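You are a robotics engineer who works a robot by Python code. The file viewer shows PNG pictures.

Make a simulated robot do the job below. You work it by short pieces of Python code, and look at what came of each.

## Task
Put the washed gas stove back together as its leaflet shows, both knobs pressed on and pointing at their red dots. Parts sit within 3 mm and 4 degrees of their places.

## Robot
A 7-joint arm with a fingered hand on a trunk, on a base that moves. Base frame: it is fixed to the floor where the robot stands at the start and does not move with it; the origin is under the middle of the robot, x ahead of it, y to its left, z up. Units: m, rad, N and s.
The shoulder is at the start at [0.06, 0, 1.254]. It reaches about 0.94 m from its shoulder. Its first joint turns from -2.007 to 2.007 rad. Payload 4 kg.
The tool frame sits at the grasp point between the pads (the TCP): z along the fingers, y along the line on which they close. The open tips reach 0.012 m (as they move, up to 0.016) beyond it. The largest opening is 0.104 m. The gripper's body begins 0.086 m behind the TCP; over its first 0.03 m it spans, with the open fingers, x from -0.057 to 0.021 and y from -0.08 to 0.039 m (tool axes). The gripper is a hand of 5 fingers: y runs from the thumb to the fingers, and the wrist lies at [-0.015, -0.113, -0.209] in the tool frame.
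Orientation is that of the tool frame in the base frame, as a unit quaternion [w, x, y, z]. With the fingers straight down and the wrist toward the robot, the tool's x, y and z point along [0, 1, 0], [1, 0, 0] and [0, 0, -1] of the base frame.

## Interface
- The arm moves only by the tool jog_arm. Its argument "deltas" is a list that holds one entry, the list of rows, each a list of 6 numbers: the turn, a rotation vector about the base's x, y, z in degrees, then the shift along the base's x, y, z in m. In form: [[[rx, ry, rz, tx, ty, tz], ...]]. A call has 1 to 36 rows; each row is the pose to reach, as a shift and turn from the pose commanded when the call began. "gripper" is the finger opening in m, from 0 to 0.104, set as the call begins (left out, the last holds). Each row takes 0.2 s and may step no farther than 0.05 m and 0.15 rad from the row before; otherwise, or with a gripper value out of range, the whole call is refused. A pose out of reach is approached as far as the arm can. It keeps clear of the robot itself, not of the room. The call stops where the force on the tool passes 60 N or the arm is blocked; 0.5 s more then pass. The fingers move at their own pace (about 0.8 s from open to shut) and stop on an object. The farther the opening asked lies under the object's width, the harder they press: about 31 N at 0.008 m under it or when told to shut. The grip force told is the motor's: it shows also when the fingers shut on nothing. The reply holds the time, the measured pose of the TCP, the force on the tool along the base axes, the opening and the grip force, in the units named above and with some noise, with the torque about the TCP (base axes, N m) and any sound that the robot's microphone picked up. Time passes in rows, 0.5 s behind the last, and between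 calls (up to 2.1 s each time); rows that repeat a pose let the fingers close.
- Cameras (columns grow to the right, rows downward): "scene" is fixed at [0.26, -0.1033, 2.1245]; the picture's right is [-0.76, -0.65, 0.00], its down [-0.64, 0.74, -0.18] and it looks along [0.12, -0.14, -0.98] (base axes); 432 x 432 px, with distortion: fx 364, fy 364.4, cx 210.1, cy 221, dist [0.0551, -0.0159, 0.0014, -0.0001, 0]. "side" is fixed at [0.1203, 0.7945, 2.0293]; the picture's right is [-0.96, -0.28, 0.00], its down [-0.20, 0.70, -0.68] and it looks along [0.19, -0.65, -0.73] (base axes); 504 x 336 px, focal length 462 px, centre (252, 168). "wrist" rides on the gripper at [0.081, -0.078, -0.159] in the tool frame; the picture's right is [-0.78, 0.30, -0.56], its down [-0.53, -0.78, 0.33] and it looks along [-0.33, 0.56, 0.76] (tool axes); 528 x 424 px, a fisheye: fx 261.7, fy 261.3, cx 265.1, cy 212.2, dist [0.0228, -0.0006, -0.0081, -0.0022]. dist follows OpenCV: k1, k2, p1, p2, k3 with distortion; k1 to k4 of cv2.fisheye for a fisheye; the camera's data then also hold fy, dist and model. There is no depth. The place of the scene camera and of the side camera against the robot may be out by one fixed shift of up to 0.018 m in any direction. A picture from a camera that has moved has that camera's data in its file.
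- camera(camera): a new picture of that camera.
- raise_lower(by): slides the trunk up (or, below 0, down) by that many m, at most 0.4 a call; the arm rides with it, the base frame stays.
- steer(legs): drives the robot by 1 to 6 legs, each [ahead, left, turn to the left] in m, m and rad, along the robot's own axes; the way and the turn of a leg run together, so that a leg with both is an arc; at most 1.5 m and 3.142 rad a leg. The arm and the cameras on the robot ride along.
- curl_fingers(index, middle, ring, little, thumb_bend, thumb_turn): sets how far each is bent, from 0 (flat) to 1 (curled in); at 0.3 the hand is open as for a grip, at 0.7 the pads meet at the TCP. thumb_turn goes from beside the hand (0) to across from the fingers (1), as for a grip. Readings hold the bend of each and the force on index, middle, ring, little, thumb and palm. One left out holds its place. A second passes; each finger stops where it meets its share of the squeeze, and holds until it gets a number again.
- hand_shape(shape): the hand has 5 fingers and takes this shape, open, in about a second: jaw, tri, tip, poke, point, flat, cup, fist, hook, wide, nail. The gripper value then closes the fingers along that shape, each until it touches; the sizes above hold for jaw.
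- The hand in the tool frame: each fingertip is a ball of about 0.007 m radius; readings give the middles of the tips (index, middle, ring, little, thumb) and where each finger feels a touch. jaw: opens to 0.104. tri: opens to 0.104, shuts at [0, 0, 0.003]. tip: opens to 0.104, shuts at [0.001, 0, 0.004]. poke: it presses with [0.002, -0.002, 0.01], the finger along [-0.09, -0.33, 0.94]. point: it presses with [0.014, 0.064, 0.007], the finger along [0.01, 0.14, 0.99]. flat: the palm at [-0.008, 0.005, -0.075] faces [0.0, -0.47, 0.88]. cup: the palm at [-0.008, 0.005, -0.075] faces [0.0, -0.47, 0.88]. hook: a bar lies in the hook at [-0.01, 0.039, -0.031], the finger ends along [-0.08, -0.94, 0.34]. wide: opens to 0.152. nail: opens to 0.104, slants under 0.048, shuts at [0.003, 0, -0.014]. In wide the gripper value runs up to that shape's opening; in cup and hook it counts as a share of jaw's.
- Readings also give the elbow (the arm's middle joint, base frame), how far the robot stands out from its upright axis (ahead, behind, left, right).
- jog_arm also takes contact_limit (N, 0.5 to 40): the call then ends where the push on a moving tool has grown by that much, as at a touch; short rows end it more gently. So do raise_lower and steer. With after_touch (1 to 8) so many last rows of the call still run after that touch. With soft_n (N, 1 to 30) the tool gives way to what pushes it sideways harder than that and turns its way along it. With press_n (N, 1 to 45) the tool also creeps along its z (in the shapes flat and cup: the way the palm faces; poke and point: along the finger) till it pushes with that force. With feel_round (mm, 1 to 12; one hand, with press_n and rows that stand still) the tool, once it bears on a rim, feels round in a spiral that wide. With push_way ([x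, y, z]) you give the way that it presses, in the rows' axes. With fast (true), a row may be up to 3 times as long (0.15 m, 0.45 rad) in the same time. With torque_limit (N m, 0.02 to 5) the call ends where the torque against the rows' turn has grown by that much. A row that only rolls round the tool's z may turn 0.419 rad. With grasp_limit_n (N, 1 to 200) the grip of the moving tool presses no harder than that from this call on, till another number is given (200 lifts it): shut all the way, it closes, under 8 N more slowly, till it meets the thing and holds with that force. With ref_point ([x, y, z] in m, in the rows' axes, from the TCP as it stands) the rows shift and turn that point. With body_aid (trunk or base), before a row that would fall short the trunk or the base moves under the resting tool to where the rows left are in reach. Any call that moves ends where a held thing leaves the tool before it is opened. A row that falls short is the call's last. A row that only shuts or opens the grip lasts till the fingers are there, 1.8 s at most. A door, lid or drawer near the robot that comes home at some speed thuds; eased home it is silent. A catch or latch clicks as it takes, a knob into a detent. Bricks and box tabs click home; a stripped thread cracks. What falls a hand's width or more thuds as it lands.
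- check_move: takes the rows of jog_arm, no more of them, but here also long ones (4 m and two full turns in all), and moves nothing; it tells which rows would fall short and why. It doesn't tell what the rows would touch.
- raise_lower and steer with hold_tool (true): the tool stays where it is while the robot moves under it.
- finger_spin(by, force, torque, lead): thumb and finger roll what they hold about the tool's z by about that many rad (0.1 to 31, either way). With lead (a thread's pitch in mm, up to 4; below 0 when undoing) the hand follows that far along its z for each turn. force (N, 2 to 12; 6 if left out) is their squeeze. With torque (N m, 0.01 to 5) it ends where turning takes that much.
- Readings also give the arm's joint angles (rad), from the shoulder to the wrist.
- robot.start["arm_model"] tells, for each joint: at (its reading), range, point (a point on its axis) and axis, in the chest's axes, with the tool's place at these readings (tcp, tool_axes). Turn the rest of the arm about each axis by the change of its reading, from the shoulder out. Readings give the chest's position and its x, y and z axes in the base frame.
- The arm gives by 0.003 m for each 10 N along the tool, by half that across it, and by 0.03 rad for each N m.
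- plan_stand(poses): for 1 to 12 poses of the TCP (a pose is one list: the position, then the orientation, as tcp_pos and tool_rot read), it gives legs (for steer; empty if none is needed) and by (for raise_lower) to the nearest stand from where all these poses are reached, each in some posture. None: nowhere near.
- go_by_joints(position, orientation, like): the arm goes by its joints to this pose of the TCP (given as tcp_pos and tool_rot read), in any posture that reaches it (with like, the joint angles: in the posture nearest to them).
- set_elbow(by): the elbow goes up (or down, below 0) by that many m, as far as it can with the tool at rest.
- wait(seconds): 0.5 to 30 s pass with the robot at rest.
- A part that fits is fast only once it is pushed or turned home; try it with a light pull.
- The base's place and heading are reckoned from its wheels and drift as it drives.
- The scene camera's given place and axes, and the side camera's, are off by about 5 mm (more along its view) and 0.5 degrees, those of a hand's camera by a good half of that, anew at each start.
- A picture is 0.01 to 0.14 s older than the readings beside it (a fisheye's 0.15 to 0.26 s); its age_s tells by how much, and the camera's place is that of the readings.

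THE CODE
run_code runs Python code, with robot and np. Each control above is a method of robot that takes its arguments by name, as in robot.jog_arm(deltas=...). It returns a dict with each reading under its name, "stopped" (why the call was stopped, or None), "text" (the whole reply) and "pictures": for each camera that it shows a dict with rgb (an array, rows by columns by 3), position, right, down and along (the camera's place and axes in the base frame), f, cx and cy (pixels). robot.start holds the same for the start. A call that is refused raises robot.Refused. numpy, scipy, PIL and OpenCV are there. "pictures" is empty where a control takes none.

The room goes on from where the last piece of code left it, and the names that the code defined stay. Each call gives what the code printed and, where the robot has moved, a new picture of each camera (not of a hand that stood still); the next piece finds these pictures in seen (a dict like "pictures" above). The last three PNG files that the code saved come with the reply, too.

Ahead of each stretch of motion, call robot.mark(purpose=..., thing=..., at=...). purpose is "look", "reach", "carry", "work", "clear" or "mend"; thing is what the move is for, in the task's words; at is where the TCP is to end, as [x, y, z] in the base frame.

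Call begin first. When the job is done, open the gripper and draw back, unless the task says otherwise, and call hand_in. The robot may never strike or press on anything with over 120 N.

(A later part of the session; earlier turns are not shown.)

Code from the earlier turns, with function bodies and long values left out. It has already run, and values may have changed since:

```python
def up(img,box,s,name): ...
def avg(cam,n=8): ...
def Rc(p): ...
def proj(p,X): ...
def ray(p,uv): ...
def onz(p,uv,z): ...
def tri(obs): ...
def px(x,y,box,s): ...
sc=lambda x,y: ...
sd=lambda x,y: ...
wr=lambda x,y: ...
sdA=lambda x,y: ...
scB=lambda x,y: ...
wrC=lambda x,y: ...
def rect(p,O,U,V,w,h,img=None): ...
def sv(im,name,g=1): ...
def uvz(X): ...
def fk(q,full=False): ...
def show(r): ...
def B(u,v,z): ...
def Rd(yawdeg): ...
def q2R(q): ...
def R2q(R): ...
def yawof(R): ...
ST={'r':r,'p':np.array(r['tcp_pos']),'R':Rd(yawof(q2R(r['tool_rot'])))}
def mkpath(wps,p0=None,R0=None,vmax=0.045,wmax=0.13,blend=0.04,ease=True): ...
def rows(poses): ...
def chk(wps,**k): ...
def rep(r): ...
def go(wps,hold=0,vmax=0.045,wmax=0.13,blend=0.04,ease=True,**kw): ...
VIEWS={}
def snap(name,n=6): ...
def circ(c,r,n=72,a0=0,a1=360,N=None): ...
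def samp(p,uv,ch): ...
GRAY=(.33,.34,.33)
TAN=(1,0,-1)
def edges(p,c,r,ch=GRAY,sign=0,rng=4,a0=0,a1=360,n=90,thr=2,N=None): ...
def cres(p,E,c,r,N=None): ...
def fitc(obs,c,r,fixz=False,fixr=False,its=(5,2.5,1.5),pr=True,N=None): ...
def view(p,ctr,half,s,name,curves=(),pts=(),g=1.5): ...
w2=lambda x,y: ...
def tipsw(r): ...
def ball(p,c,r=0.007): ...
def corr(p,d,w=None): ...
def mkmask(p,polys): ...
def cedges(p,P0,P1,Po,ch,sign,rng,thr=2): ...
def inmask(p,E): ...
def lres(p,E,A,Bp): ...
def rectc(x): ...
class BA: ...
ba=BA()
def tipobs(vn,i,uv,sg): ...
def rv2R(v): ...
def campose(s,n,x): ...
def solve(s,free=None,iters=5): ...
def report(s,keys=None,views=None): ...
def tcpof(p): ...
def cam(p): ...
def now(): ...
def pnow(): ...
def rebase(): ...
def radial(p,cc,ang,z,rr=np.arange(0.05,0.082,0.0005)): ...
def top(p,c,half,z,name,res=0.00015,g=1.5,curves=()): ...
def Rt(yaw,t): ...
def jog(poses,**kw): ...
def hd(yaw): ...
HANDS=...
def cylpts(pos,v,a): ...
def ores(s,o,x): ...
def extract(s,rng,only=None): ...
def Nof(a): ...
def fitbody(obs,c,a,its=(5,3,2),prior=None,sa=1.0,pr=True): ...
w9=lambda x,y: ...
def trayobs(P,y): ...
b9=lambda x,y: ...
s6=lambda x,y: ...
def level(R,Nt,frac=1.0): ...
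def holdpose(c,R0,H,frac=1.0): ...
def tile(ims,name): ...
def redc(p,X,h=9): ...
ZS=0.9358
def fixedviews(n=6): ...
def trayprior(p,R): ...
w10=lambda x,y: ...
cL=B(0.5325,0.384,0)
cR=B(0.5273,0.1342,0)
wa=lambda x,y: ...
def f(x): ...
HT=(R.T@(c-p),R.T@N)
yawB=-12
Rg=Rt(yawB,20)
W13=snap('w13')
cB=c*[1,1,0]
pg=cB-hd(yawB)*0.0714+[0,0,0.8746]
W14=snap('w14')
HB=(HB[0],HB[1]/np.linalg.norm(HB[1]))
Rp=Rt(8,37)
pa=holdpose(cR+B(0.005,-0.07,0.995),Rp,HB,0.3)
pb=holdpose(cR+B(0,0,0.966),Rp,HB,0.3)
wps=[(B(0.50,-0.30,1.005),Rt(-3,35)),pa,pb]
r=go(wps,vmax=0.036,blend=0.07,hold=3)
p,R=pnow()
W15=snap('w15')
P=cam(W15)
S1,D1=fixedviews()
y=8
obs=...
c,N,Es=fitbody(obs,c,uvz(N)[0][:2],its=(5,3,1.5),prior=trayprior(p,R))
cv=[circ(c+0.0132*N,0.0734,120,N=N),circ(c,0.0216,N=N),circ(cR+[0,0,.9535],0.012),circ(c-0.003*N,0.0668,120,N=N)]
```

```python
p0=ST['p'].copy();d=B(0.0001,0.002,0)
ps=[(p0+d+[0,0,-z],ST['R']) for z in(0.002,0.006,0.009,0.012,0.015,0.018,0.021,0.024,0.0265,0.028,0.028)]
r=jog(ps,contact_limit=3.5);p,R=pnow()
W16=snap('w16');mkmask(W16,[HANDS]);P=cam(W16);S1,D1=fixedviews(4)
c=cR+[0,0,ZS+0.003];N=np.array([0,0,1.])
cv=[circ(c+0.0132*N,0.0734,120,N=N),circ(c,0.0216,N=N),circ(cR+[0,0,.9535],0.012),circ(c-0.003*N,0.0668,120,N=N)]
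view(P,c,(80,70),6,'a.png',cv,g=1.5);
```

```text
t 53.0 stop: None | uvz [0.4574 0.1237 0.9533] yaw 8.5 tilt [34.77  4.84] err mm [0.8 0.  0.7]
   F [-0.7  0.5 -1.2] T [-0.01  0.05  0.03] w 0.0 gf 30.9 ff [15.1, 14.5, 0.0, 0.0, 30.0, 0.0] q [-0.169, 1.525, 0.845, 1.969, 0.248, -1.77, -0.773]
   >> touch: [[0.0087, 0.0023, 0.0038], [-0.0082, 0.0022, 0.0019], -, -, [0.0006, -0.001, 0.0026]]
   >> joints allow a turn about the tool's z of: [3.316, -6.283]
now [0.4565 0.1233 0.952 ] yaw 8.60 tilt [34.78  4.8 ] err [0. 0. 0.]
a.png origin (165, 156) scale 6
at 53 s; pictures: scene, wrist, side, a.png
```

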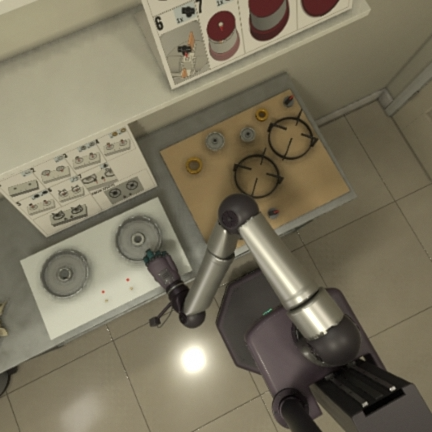

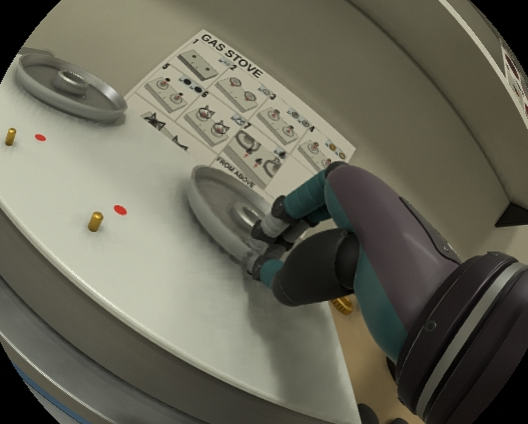

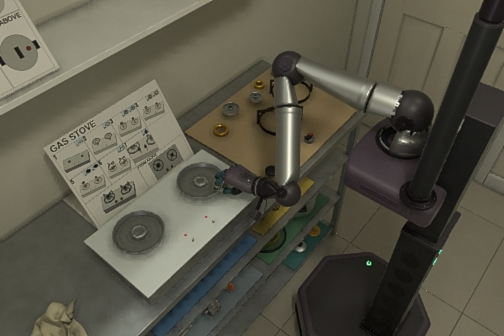

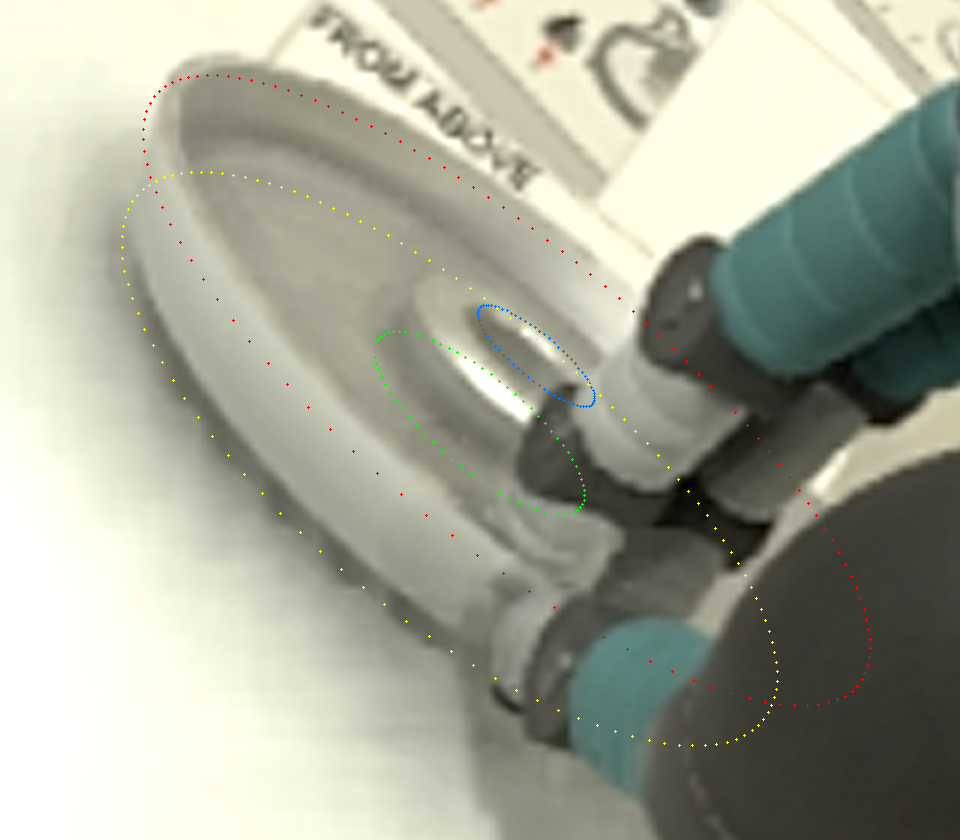

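```python
p0,R0=ST['p'].copy(),ST['R'].copy()
back=np.array([0,0,1.])*np.cos(.38)-hd(8)*np.sin(.38)
robot.mark(purpose='clear',thing='second drip tray',at=(p0+back*0.035).tolist())
r=jog([(p0,R0),(p0+back*0.002,R0),(p0+back*0.012,R0),(p0+back*0.035,R0),(p0+back*0.04,R0),(p0+back*0.04,R0)],gripper=0.013)
W17=snap('w17');mkmask(W17,[HANDS]);P=cam(W17)
view(P,c,(80,70),6,'a.png',cv,g=1.5);
SC,SD=ba.cam('s'),ba.cam('d');P2,P3,P9=ba.cam('w2'),ba.cam('w3'),ba.cam('w9')
XL,e=tri([(SC,sc(325,353)),(SD,px(352,365,(180,55),7)),(P2,px(533,413,(227,79),16))]);print(uvz(XL),e)
XS,e=tri([(P9,w9(941,940)),(P2,w2(832,457)),(P3,w2(1084,1103))]);print(uvz(XS),e)
tile([view(P2,XL,24,14,None),view(P9,XS,24,14,None)],'b.png')
tile([view(cam(W13),XL,24,14,None),view(cam(W14),XL,24,14,None)],'c.png')
```

```text
t 55.0 stop: None | uvz [0.4429 0.1225 0.9898] yaw 8.4 tilt [34.77  4.79] err mm [1.1 1.3 0.7]
   F [-0.6 -0.  -0.6] T [-0.01 -0.02  0.  ] w 0.0141 gf 0.2 ff [0.0, 0.0, 0.0, 0.1, 0.1, 0.0] q [-0.161, 1.456, 0.909, 2.059, 0.314, -1.819, -0.799]
   >> joints allow a turn about the tool's z of: [3.84, -6.283]
a.png origin (144, 174) scale 6
[[ 0.734  -0.2519  0.8895]] [array([-0.2,  0. ]), array([ 0.1, -0.2]), array([-0.1,  0.3])]
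[[ 0.7018 -0.3674  0.8887]] [array([ 0.1, -0.5]), array([0.1, 0.2]), array([-0.3,  0.3])]
at 55 s; pictures: scene, wrist, side, a.png, b.png, c.png
```

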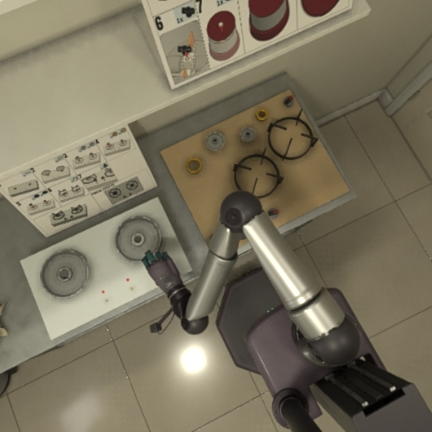

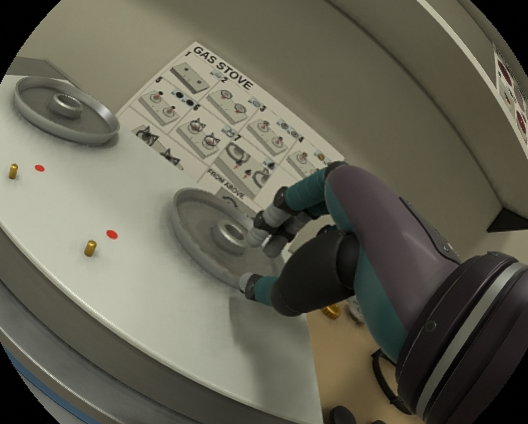

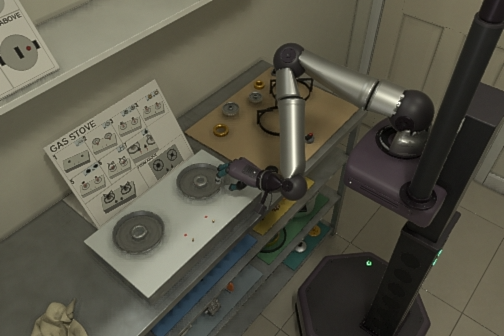

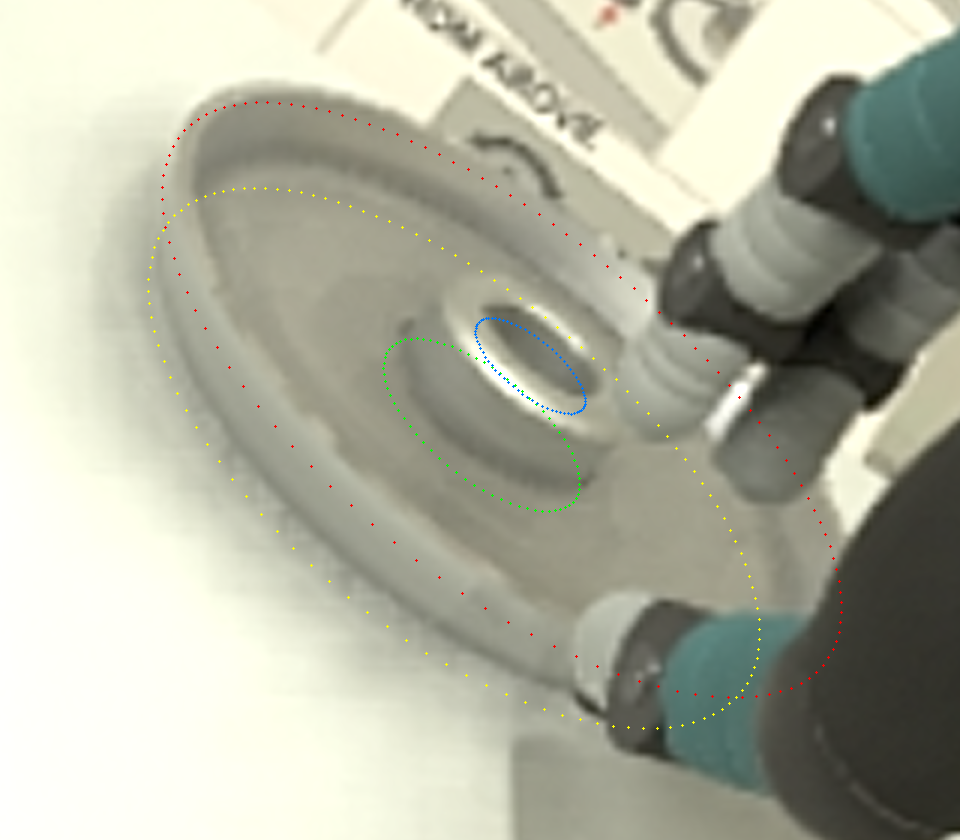

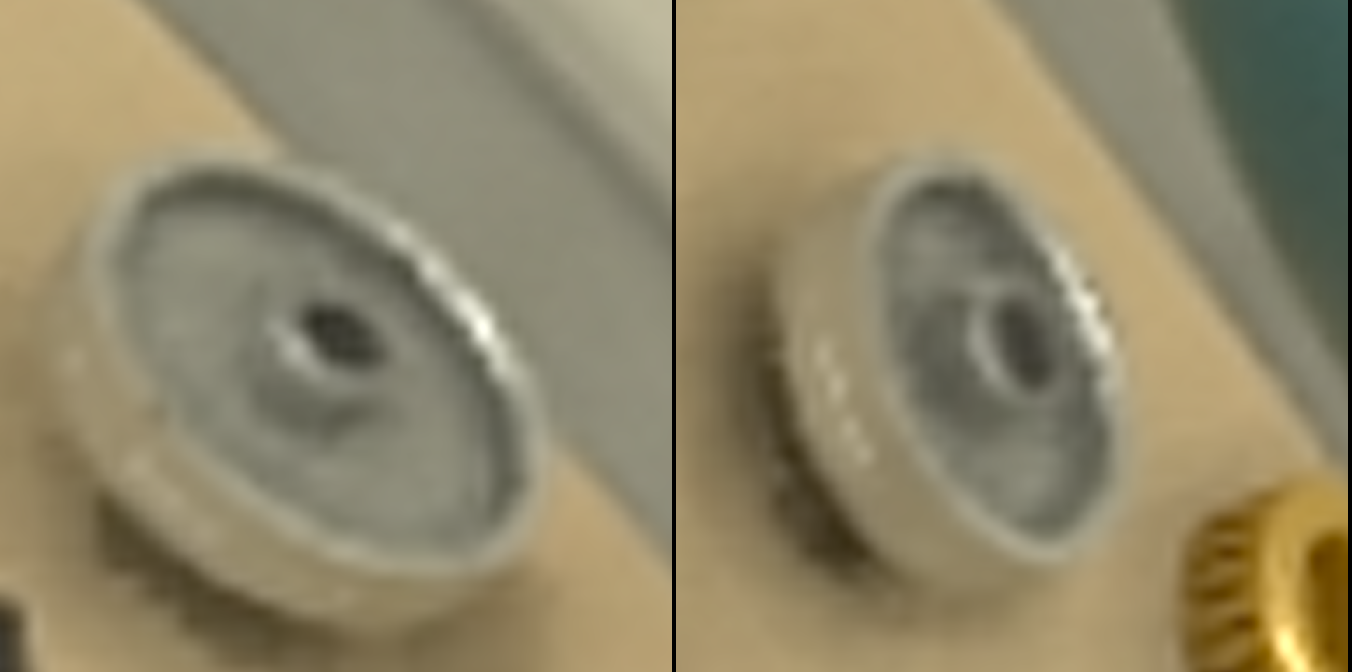

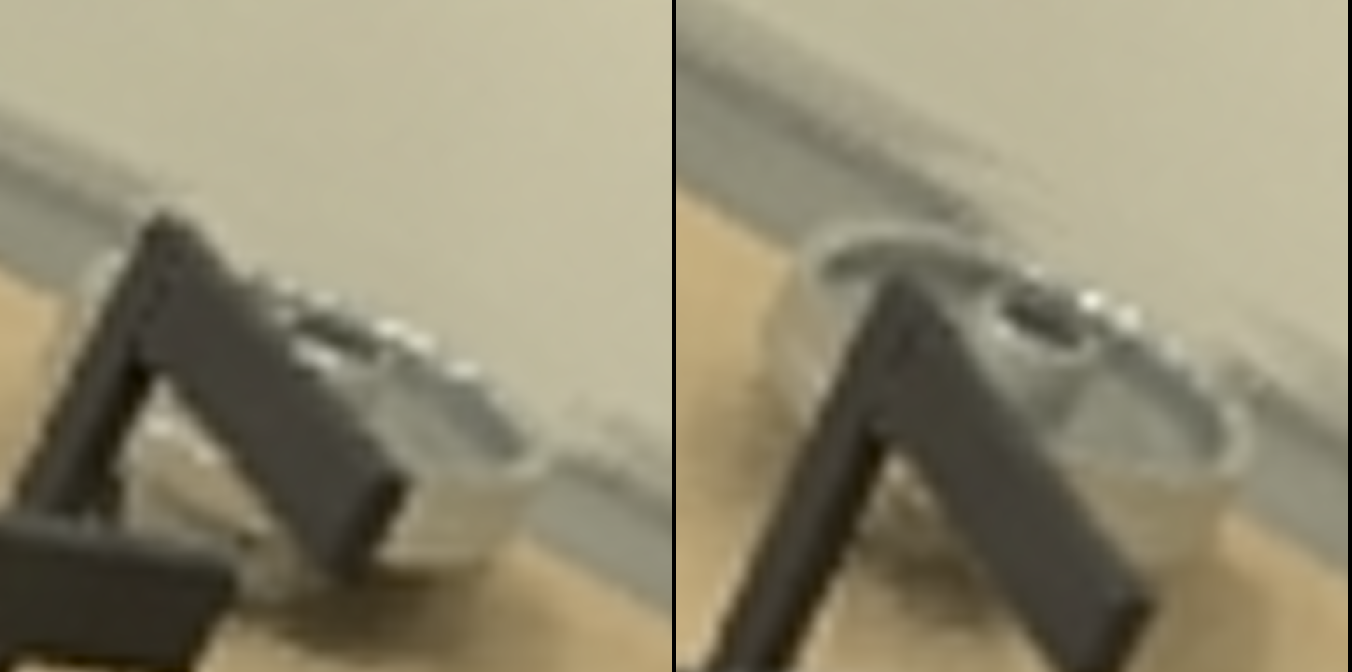

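```python
P=cam(W17)
for k in('dotR','dotL'): print(k,redc(P,B(*ba.x[k]),9)-proj(P,B(*ba.x[k]))[0])
for n in('w15','w16'):
    Q=cam(VIEWS[n]);print(n,[redc(Q,B(*ba.x[k]),9)-proj(Q,B(*ba.x[k]))[0] for k in('dotR','dotL')])
S1,D1=fixedviews(6)
for cc in(cL,cR):
    fitc([(D1,dict(ch=GRAY,sign=1,a0=-120,a1=30))],cc+[0,0,ZS+.0162],0.0734,fixr=True,its=(2,1.5));
    fitc([(D1,dict(ch=GRAY,sign=1,a0=-120,a1=30)),(S1,dict(ch=GRAY,sign=1,a0=-120,a1=120))],cc+[0,0,ZS+.0162],0.0734,its=(2,1.5));
cvs=lambda cc:[circ(cc+[0,0,ZS+.0162],0.0734,120),circ(cc+[0,0,ZS+.003],0.0216),circ(cc+[0,0,.9535],0.012 if cc is cR else 0.016),circ(cc+[0,0,ZS],0.0668,120)]
view(P,cL+[0,0,.945],(65,45),10,'a.png',cvs(cL),g=1.5);
tile([view(D1,cc+[0,0,.945],30,12,None,cvs(cc),g=1.3) for cc in(cL,cR)],'b.png')
```

```text
dotR [ 0.4986 -3.8897]
dotL [-0.1692 -4.5601]
w15 [array([1.0935, 1.1469]), array([0.5698, 0.4286])]
w16 [array([-2.9577,  1.4464]), array([-1.991 ,  1.7816])]
c [0.5422 0.3776 0.9397] r 0.0734 n [90] med 0.11
c [0.5322 0.3829 0.9568] r 0.0709 n [90, 75] med 0.23
c [0.5259 0.1353 0.9554] r 0.0734 n [82] med 0.12
c [0.5283 0.1335 0.9562] r 0.0703 n [84, 89] med 0.16
a.png origin (0, 65) scale 10
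at 55 s; pictures: a.png, b.png
```

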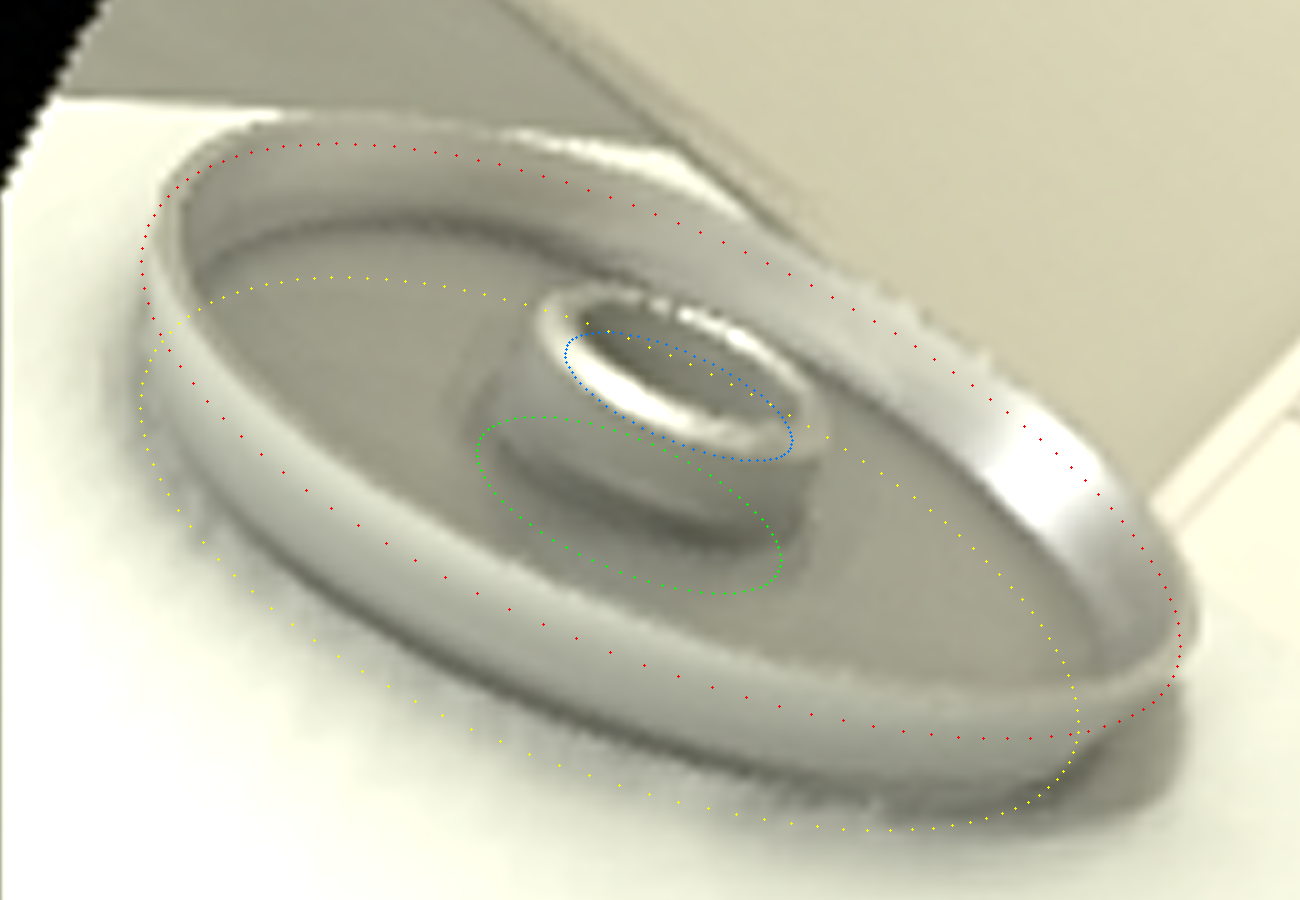

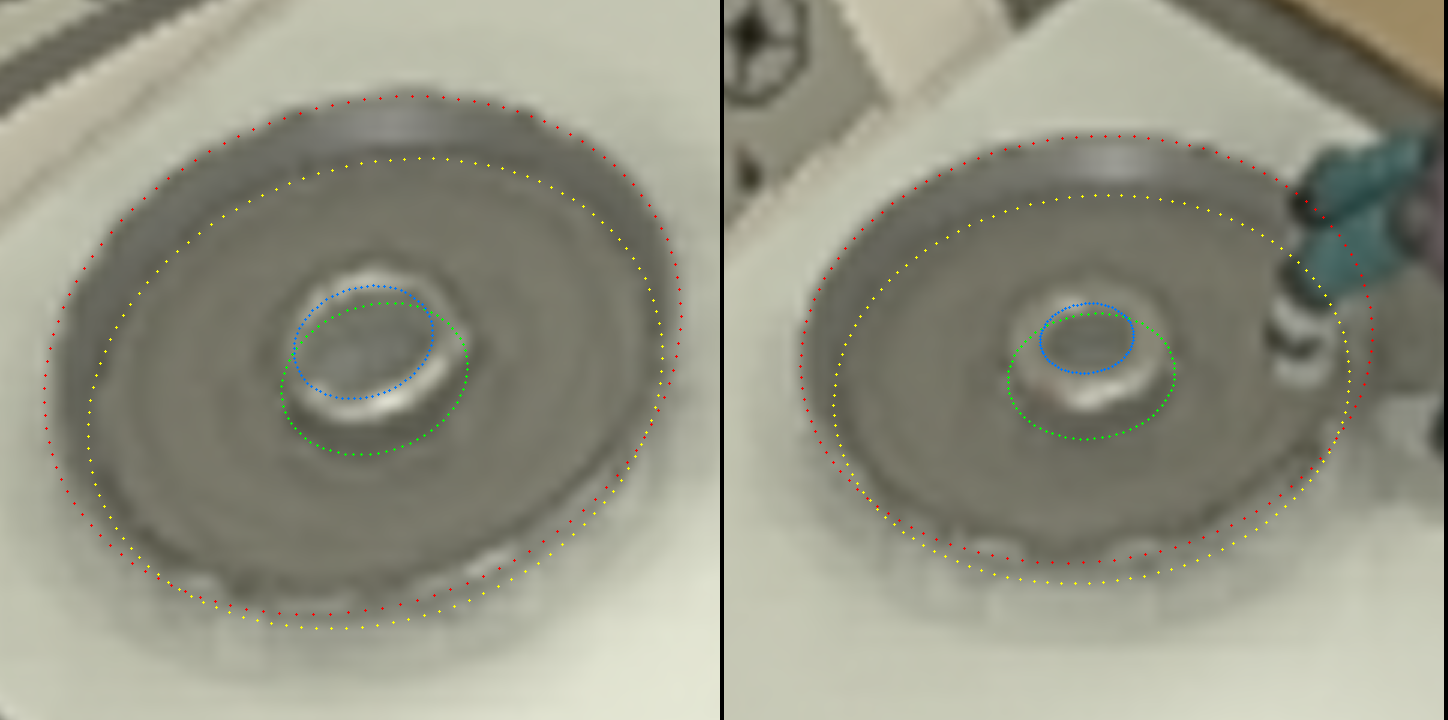

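```python
bL=B(0.734,-0.252,0);Rg=Rd(15)
robot.mark(purpose='reach',thing='large burner body',at=(bL+[0,0,0.883]).tolist())
wps=[(B(0.50,0.04,1.02),Rt(10,22)),(B(0.70,-0.215,0.975),Rg),(bL+[0,0,0.915],Rg)]
chk(wps)
r=go(wps,blend=0.06,gripper=0.088,hold=3);p,R=pnow();print(r['fingertips'])
W18=snap('w18');mkmask(W18,[]);P=cam(W18)
view(P,bL+[0,0,0.886],(70,70),8,'a.png',[circ(bL+[0,0,0.886],0.032),circ(bL+[0,0,0.8895],0.005)],g=1.7);
```

```text
every row is in reach
fingertips at the last pose, as now bent (base frame): [[0.596, -0.506, 0.912], [0.595, -0.524, 0.912], [0.572, -0.537, 0.971], [0.569, -0.548, 0.978], [0.567, -0.511, 0.912]]
t 59.2 stop: None | uvz [ 0.7332 -0.2544  0.9144] yaw 15.0 tilt [ 0.1  -0.31] err mm [-0.8 -2.4 -0.6]
   F [-0.7  0.2 -0.2] T [-0.01 -0.   -0.03] w 0.0893 gf 0.0 ff [0.0, 0.0, 0.0, 0.0, 0.0, 0.1] q [0.129, 1.216, -0.07, 1.154, 1.107, 0.333, -1.388]
   >> mean force: [-0.02, -0.19, 0.0]
   >> joints allow a turn about the tool's z of: [0.524, -1.047]
now [ 0.7331 -0.2544  0.9152] yaw 14.78 tilt [ 0.02 -0.22] err [0. 0. 0.]
[[0.009, 0.0504, 0.0046], [-0.0098, 0.0511, 0.0039], [-0.0246, -0.0067, -0.0544], [-0.0357, -0.0092, -0.0617], [0.0006, -0.0517, 0.0035]]
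a.png origin (170, 192) scale 8
at 59 s; pictures: scene, wrist, side, a.png
```

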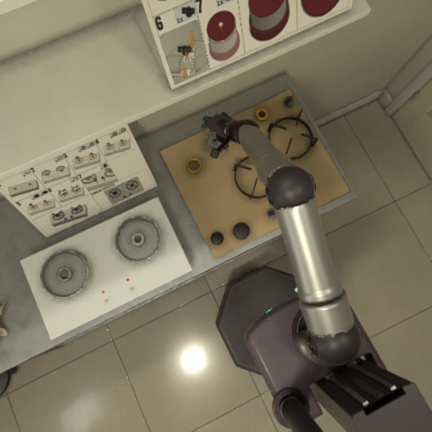

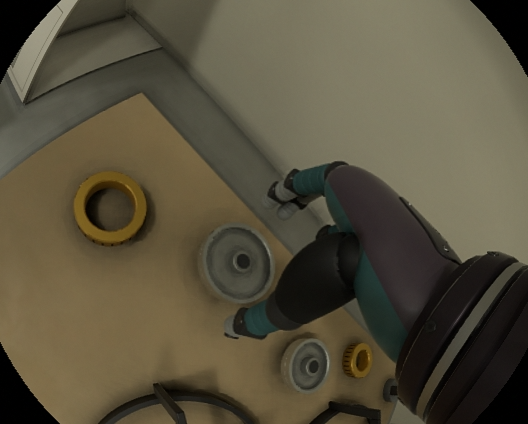

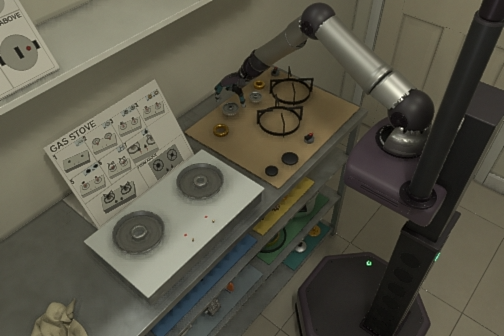

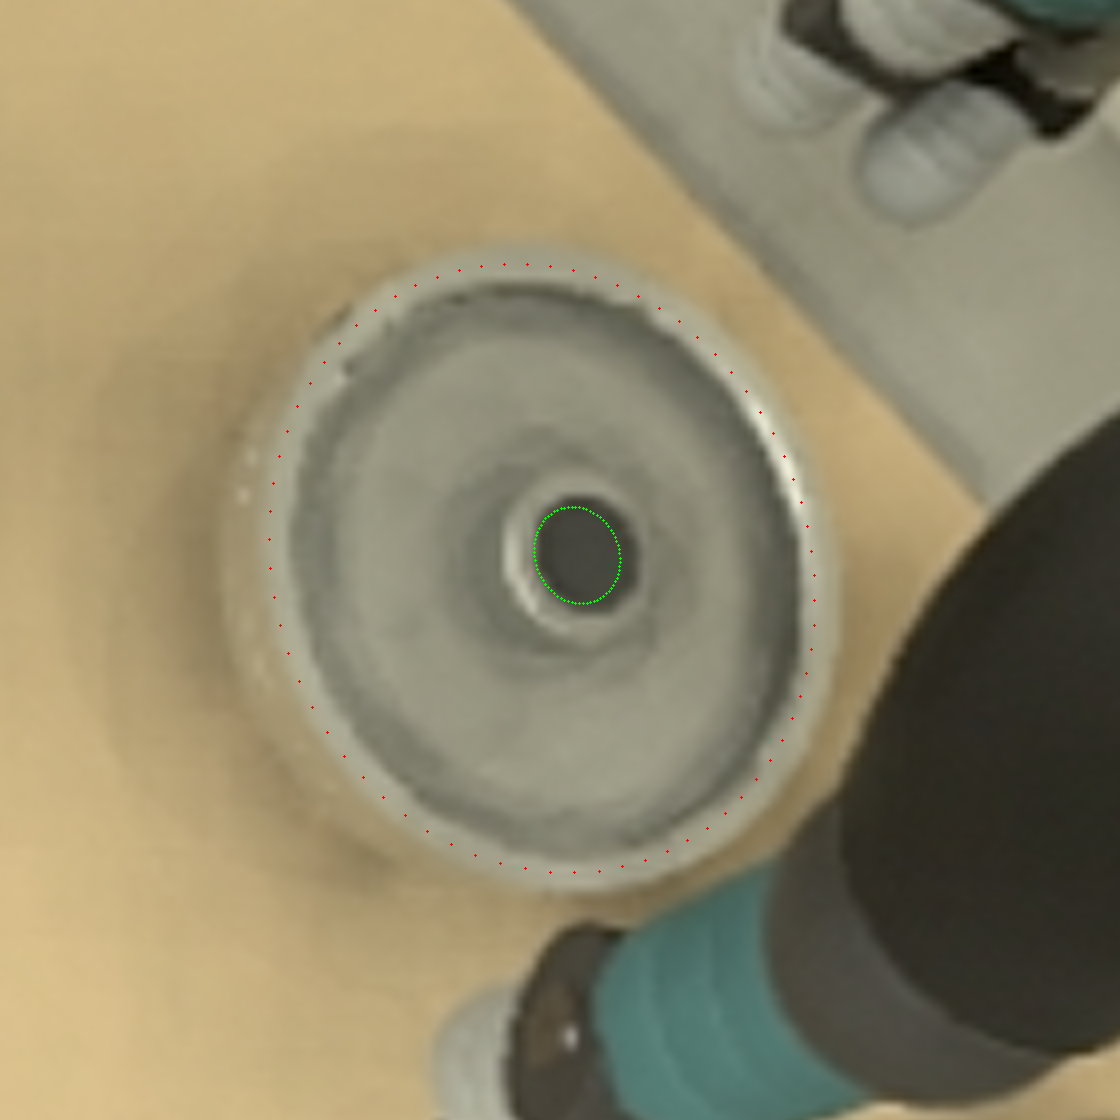

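```python
HANDT=np.array([[258,190],[280,172],[300,162],[335,155],[365,165],[528,250],[528,424],[395,424],[392,360],[350,312],[300,332],[262,342],[222,342],[220,315],[240,305],[266,297],[277,278],[300,248],[322,228],[285,222]],np.int32)
mkmask(W18,[HANDT])
for o in ba.obs: o['frozen']=True
ba.addview('w18',W18,'wrist')
ba.obs+=[dict(t='line',k='board',i=i,v='w18',ch=TAN,s=-1) for i in(1,2)]
ba.par('bLin',[.7345,-.2525,.886,.0305],.1);ba.par('bLboss',[.7345,-.2525,.8895,.006],.1);ba.par('bLout',[.7345,-.2525,.886,.034],.1)
ba.par('bSin',[.702,-.3674,.886,.0235],.1);ba.par('bSboss',[.702,-.3674,.8895,.006],.1)
for k in 'LS': ba.extra.append((lambda x,c,k=k:(x['b'+k+'in'][:2]-x['b'+k+'boss'][:2])/1e-4,['b'+k+'in','b'+k+'boss']))
ba.extra.append((lambda x,c:(x['bLin'][:3]-x['bLout'][:3])/np.array([1e-4,1e-4,5e-4]),['bLin','bLout']))
XrL=onz(P,[110,203],0.873)[0];XrS=onz(P,[361,360],0.873)[0];print(uvz(XrL),uvz(XrS))
ba.par('ringL',[*uvz(XrL)[0],.0285,.012],[.1,.1,.1,.1,.004]);ba.par('ringS',[*uvz(XrS)[0],.0215,.012],[.1,.1,.1,.1,.004])
YEL=(0,1,-1.5)
for v in('w18','w2','w9','w3'):
    for k in('bLin','bLboss','bSin','bSboss'):
        if v in('w9','w3') and k[1]=='L': continue
        if v=='w2' and k[1]=='S': continue
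        ba.obs.append(dict(t='circ',k=k,v=v,ch=GRAY,s=1,n=36 if 'in' in k else 16))
ba.obs.append(dict(t='circ',k='bLout',v='w18',ch=TAN,s=1,a=(-110,60)))
for v,k in(('w18','ringL'),('w2','ringL'),('w14','ringL'),('w18','ringS'),('w9','ringS')):
    if v=='w14': continue
    ba.obs.append(dict(t='cyl',k=k,v=v,ch=(0,0,1),s=1,sg=.7))
for rng in (3,2,1.5): ba.extract(rng);ba.solve(iters=2)
ba.report(keys=['wrist','vw18','board','bLin','bLout','bLboss','bSin','bSboss','ringL','ringS'],views=['w18'])
P=ba.cam('w18');cy=lambda P,k:cylpts(P['position'],ba.x[k],np.linspace(0,6.28,80))[0]
tile([view(P,B(*ba.x['ringL'][:3]),48,7.5,None,[cy(P,'ringL')]),view(P,np.array([335,362]),(58,48),7.5,None,[cy(P,'ringS'),circ(B(*ba.x['bSin'][:3]),ba.x['bSin'][3])])],'a.png')
```

```text
[[ 0.6949 -0.1459  0.873 ]] [[ 0.7514 -0.4542  0.873 ]]
w18 board 1 19 0.02/0.14 | w18 board 2 11 -0.01/0.10 | w18 bLin  36 0.00/0.30 | w18 bLboss  15 0.12/0.12 | w18 bSin  36 0.02/0.12 | w18 bSboss  16 0.07/0.13 | w18 bLout  40 -0.00/0.13 | w18 ringL  35 -0.02/0.18 | w18 ringS  33 0.01/0.38 | 
wrist [-2.   2.2  0.4  0.1  1.5  2.3] [0.8 0.8 0.7 0.3 0.3 0.5]
vw18 [ 0.   0.2  0.5 -0.1  0.1 -0.1] [0.6 0.7 0.6 0.3 0.2 0.2]
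board [ 579.8 -329.7  219.4  269.2   -6.3  858.1] [0.5 0.4 0.2 0.3 1.  0.4]
bLin [ 734.1 -252.4  885.9   30.1] [0.5 0.4 0.6 0.1]
bLout [ 734.2 -252.4  886.4   34.3] [0.5 0.4 0.7 0.2]
bLboss [ 734.1 -252.4  890.4    6.1] [0.5 0.4 0.6 0.1]
bSin [ 702.9 -368.5  885.3   23. ] [0.5 0.5 0.6 0.1]
bSboss [ 702.9 -368.5  889.2    6.2] [0.5 0.5 0.6 0.1]
ringL [ 693.9 -146.7  872.4   29.7   12.6] [0.6 0.4 0.9 0.2 0.9]
ringS [ 752.  -455.8  868.6   23.     9.2] [0.8 1.  1.  0.4 0.9]
at 59 s; pictures: a.png
```

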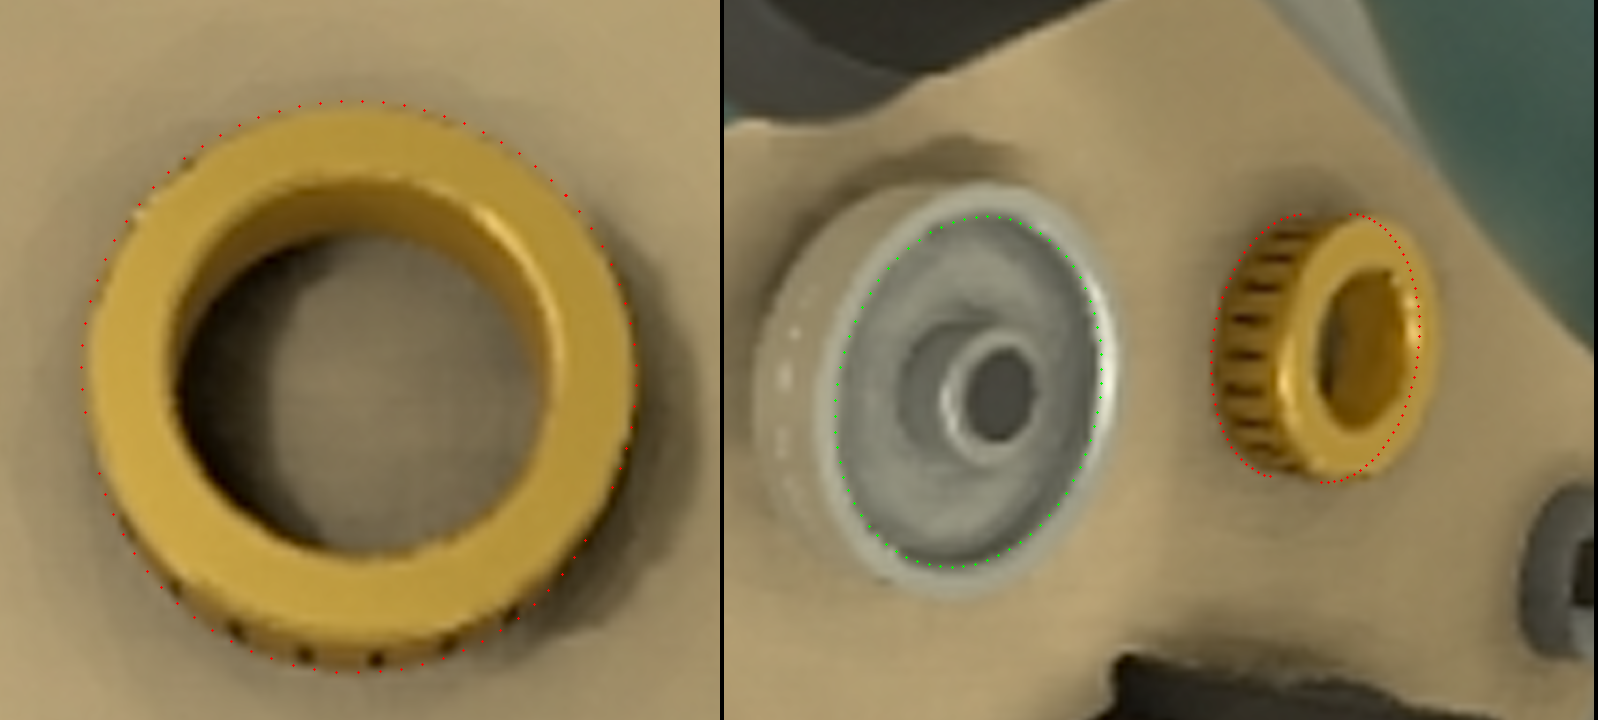

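```python
def grab(c,z,Rg,w,lim=None,vm=0.012,xo=-0.0003,yo=0.0,pre=None):
    pg=c*[1,1,0]+[0,0,z]-Rg@np.array([xo,yo,0])
    wps=([(pg+[0,0,pre],Rg)] if pre else [])+[(pg,Rg)]
    r=go(wps,vmax=vm,blend=0.008);p,R=pnow()
    assert r['stopped'] is None and np.linalg.norm(p-pg)<0.004 and max(r['finger forces'])<1.5
    kw={} if lim is None else dict(grasp_limit_n=lim)
    r=jog([(pg,Rg)]*3,gripper=w,**kw);pnow();print(r['fingertips']);return r
bL=B(0.7341,-0.2524,0)
r=grab(bL,0.8835,Rg,0.05,lim=16,pre=0.018)
W19=snap('w19');mkmask(W19,[HANDT]);P=cam(W19)
view(P,bL+[0,0,0.886],(70,70),7,'a.png',[circ(bL+[0,0,0.886],0.0301),circ(bL+[0,0,0.8902],0.0061)],g=1.7);
```

```text
t 60.4 stop: None | uvz [ 0.7366 -0.2494  0.8823] yaw 14.8 tilt [0.2  0.15] err mm [ 2.6  2.7 -1.2]
   F [-0.4  0.2 -0.2] T [ 0.   -0.01  0.03] w 0.0893 gf 0.2 ff [0.1, 0.0, 0.0, 0.0, 0.1, 0.1] q [0.155, 1.293, -0.016, 1.105, 1.121, 0.297, -1.438]
   >> joints allow a turn about the tool's z of: [0.524, -1.047]
now [ 0.7354 -0.2508  0.8833] yaw 14.92 tilt [0.26 0.25] err [0. 0. 0.]
t 61.6 stop: None | uvz [ 0.7343 -0.2508  0.8828] yaw 15.0 tilt [-0.1  -0.21] err mm [ 0.2  1.3 -0.7]
   F [-0.1  0.2 -0.6] T [0.01 0.03 0.03] w 0.0625 gf 16.3 ff [5.9, 7.0, 0.0, 0.0, 12.7, 0.0] q [0.15, 1.29, -0.024, 1.112, 1.115, 0.295, -1.429]
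   >> mean force: [0.0, 0.07, -0.08]
   >> touch: [[0.0079, 0.0319, 0.0033], [-0.0083, 0.0322, 0.0043], -, -, [0.0001, -0.0353, 0.0031]]
   >> joints allow a turn about the tool's z of: [0.524, -1.047]
now [ 0.7339 -0.2533  0.8826] yaw 14.92 tilt [-0.07 -0.27] err [0. 0. 0.]
[[0.0086, 0.0365, 0.0037], [-0.0085, 0.0376, 0.0037], [-0.0255, -0.0069, -0.0575], [-0.0362, -0.0089, -0.0646], [-0.0001, -0.0398, 0.0031]]
a.png origin (192, 186) scale 7
at 62 s; pictures: scene, wrist, side, a.png
```

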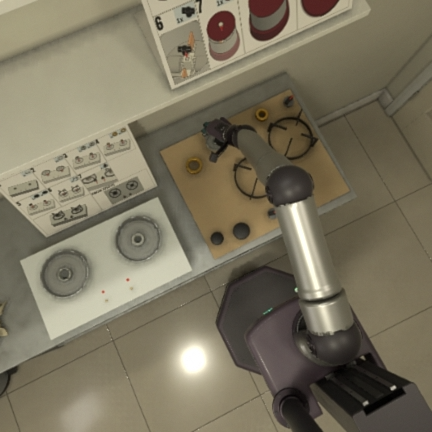

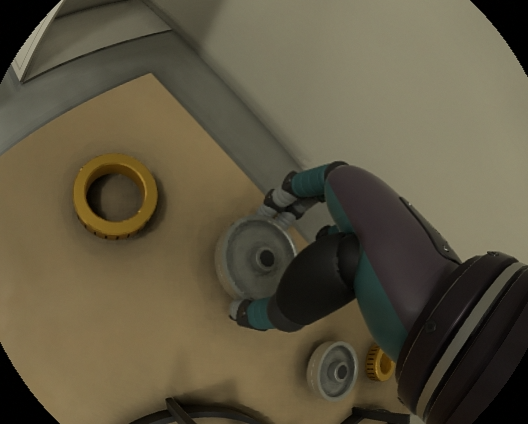

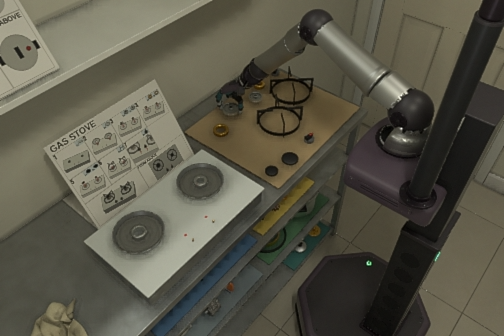

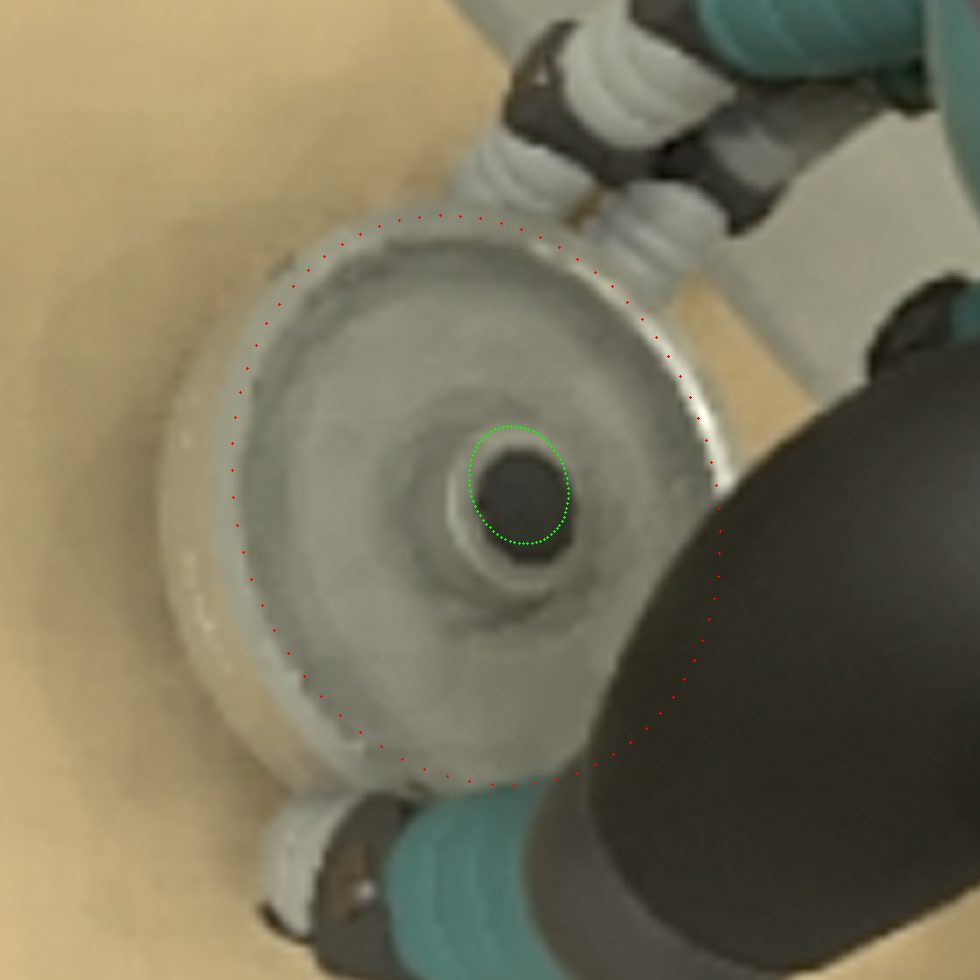

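```python
Rp=Rd(45)
robot.mark(purpose='carry',thing='large burner body',at=(cL+[0,0,0.962]).tolist())
look=cL-Rp[:,0]*0.056-Rp[:,1]*0.008+[0,0,0.992]
wps=[(ST['p']+[0,0,0.07],None),(B(0.63,-0.03,1.02),Rd(28)),(look,Rp)]
chk(wps+[(cL+[0,0,0.99],Rp),(cL+[0,0,0.955],Rp)])
r=go(wps,blend=0.05,hold=4);p,R=pnow();print(r['fingertips'])
W20=snap('w20');mkmask(W20,[HANDT]);P=cam(W20)
for k in('dotR','dotL'): print(k,proj(P,B(*ba.x[k])))
view(P,np.array([220,270]),(110,90),6,'a.png',cvs(cL),g=1.5);
```

```text
every row is in reach
fingertips at the last pose, as now bent (base frame): [[0.67, 0.176, 0.952], [0.678, 0.159, 0.952], [0.643, 0.128, 1.015], [0.646, 0.117, 1.021], [0.603, 0.138, 0.953]]
t 66.8 stop: None | uvz [0.5654 0.3414 0.9945] yaw 45.1 tilt [0.13 0.09] err mm [-1.1  2.7  2.5]
   F [-0.   0.3 -0.8] T [-0.04  0.01  0.01] w 0.0604 gf 15.8 ff [7.1, 8.0, 0.0, 0.0, 14.9, 0.0] q [-1.038, 1.236, -0.527, 0.949, 0.895, 0.463, -0.482]
   >> mean force: [0.25, 0.17, -1.03]
   >> touch: [[0.0082, 0.0321, 0.003], [-0.0082, 0.0332, 0.0037], -, -, [-0.0002, -0.0349, 0.0024]]
   >> joints allow a turn about the tool's z of: [1.222, -1.047]
now [0.5645 0.3416 0.9949] yaw 45.02 tilt [-0.07  0.19] err [0. 0. 0.]
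[[0.0086, 0.0365, 0.0037], [-0.0085, 0.0376, 0.0037], [-0.0251, -0.005, -0.0657], [-0.037, -0.0068, -0.0698], [-0.0002, -0.0388, 0.0027]]
dotR [[140.6932 453.6487]]
dotL [[ 94.5037 364.3928]]
a.png origin (110, 180) scale 6
at 67 s; pictures: scene, wrist, side, a.png
```

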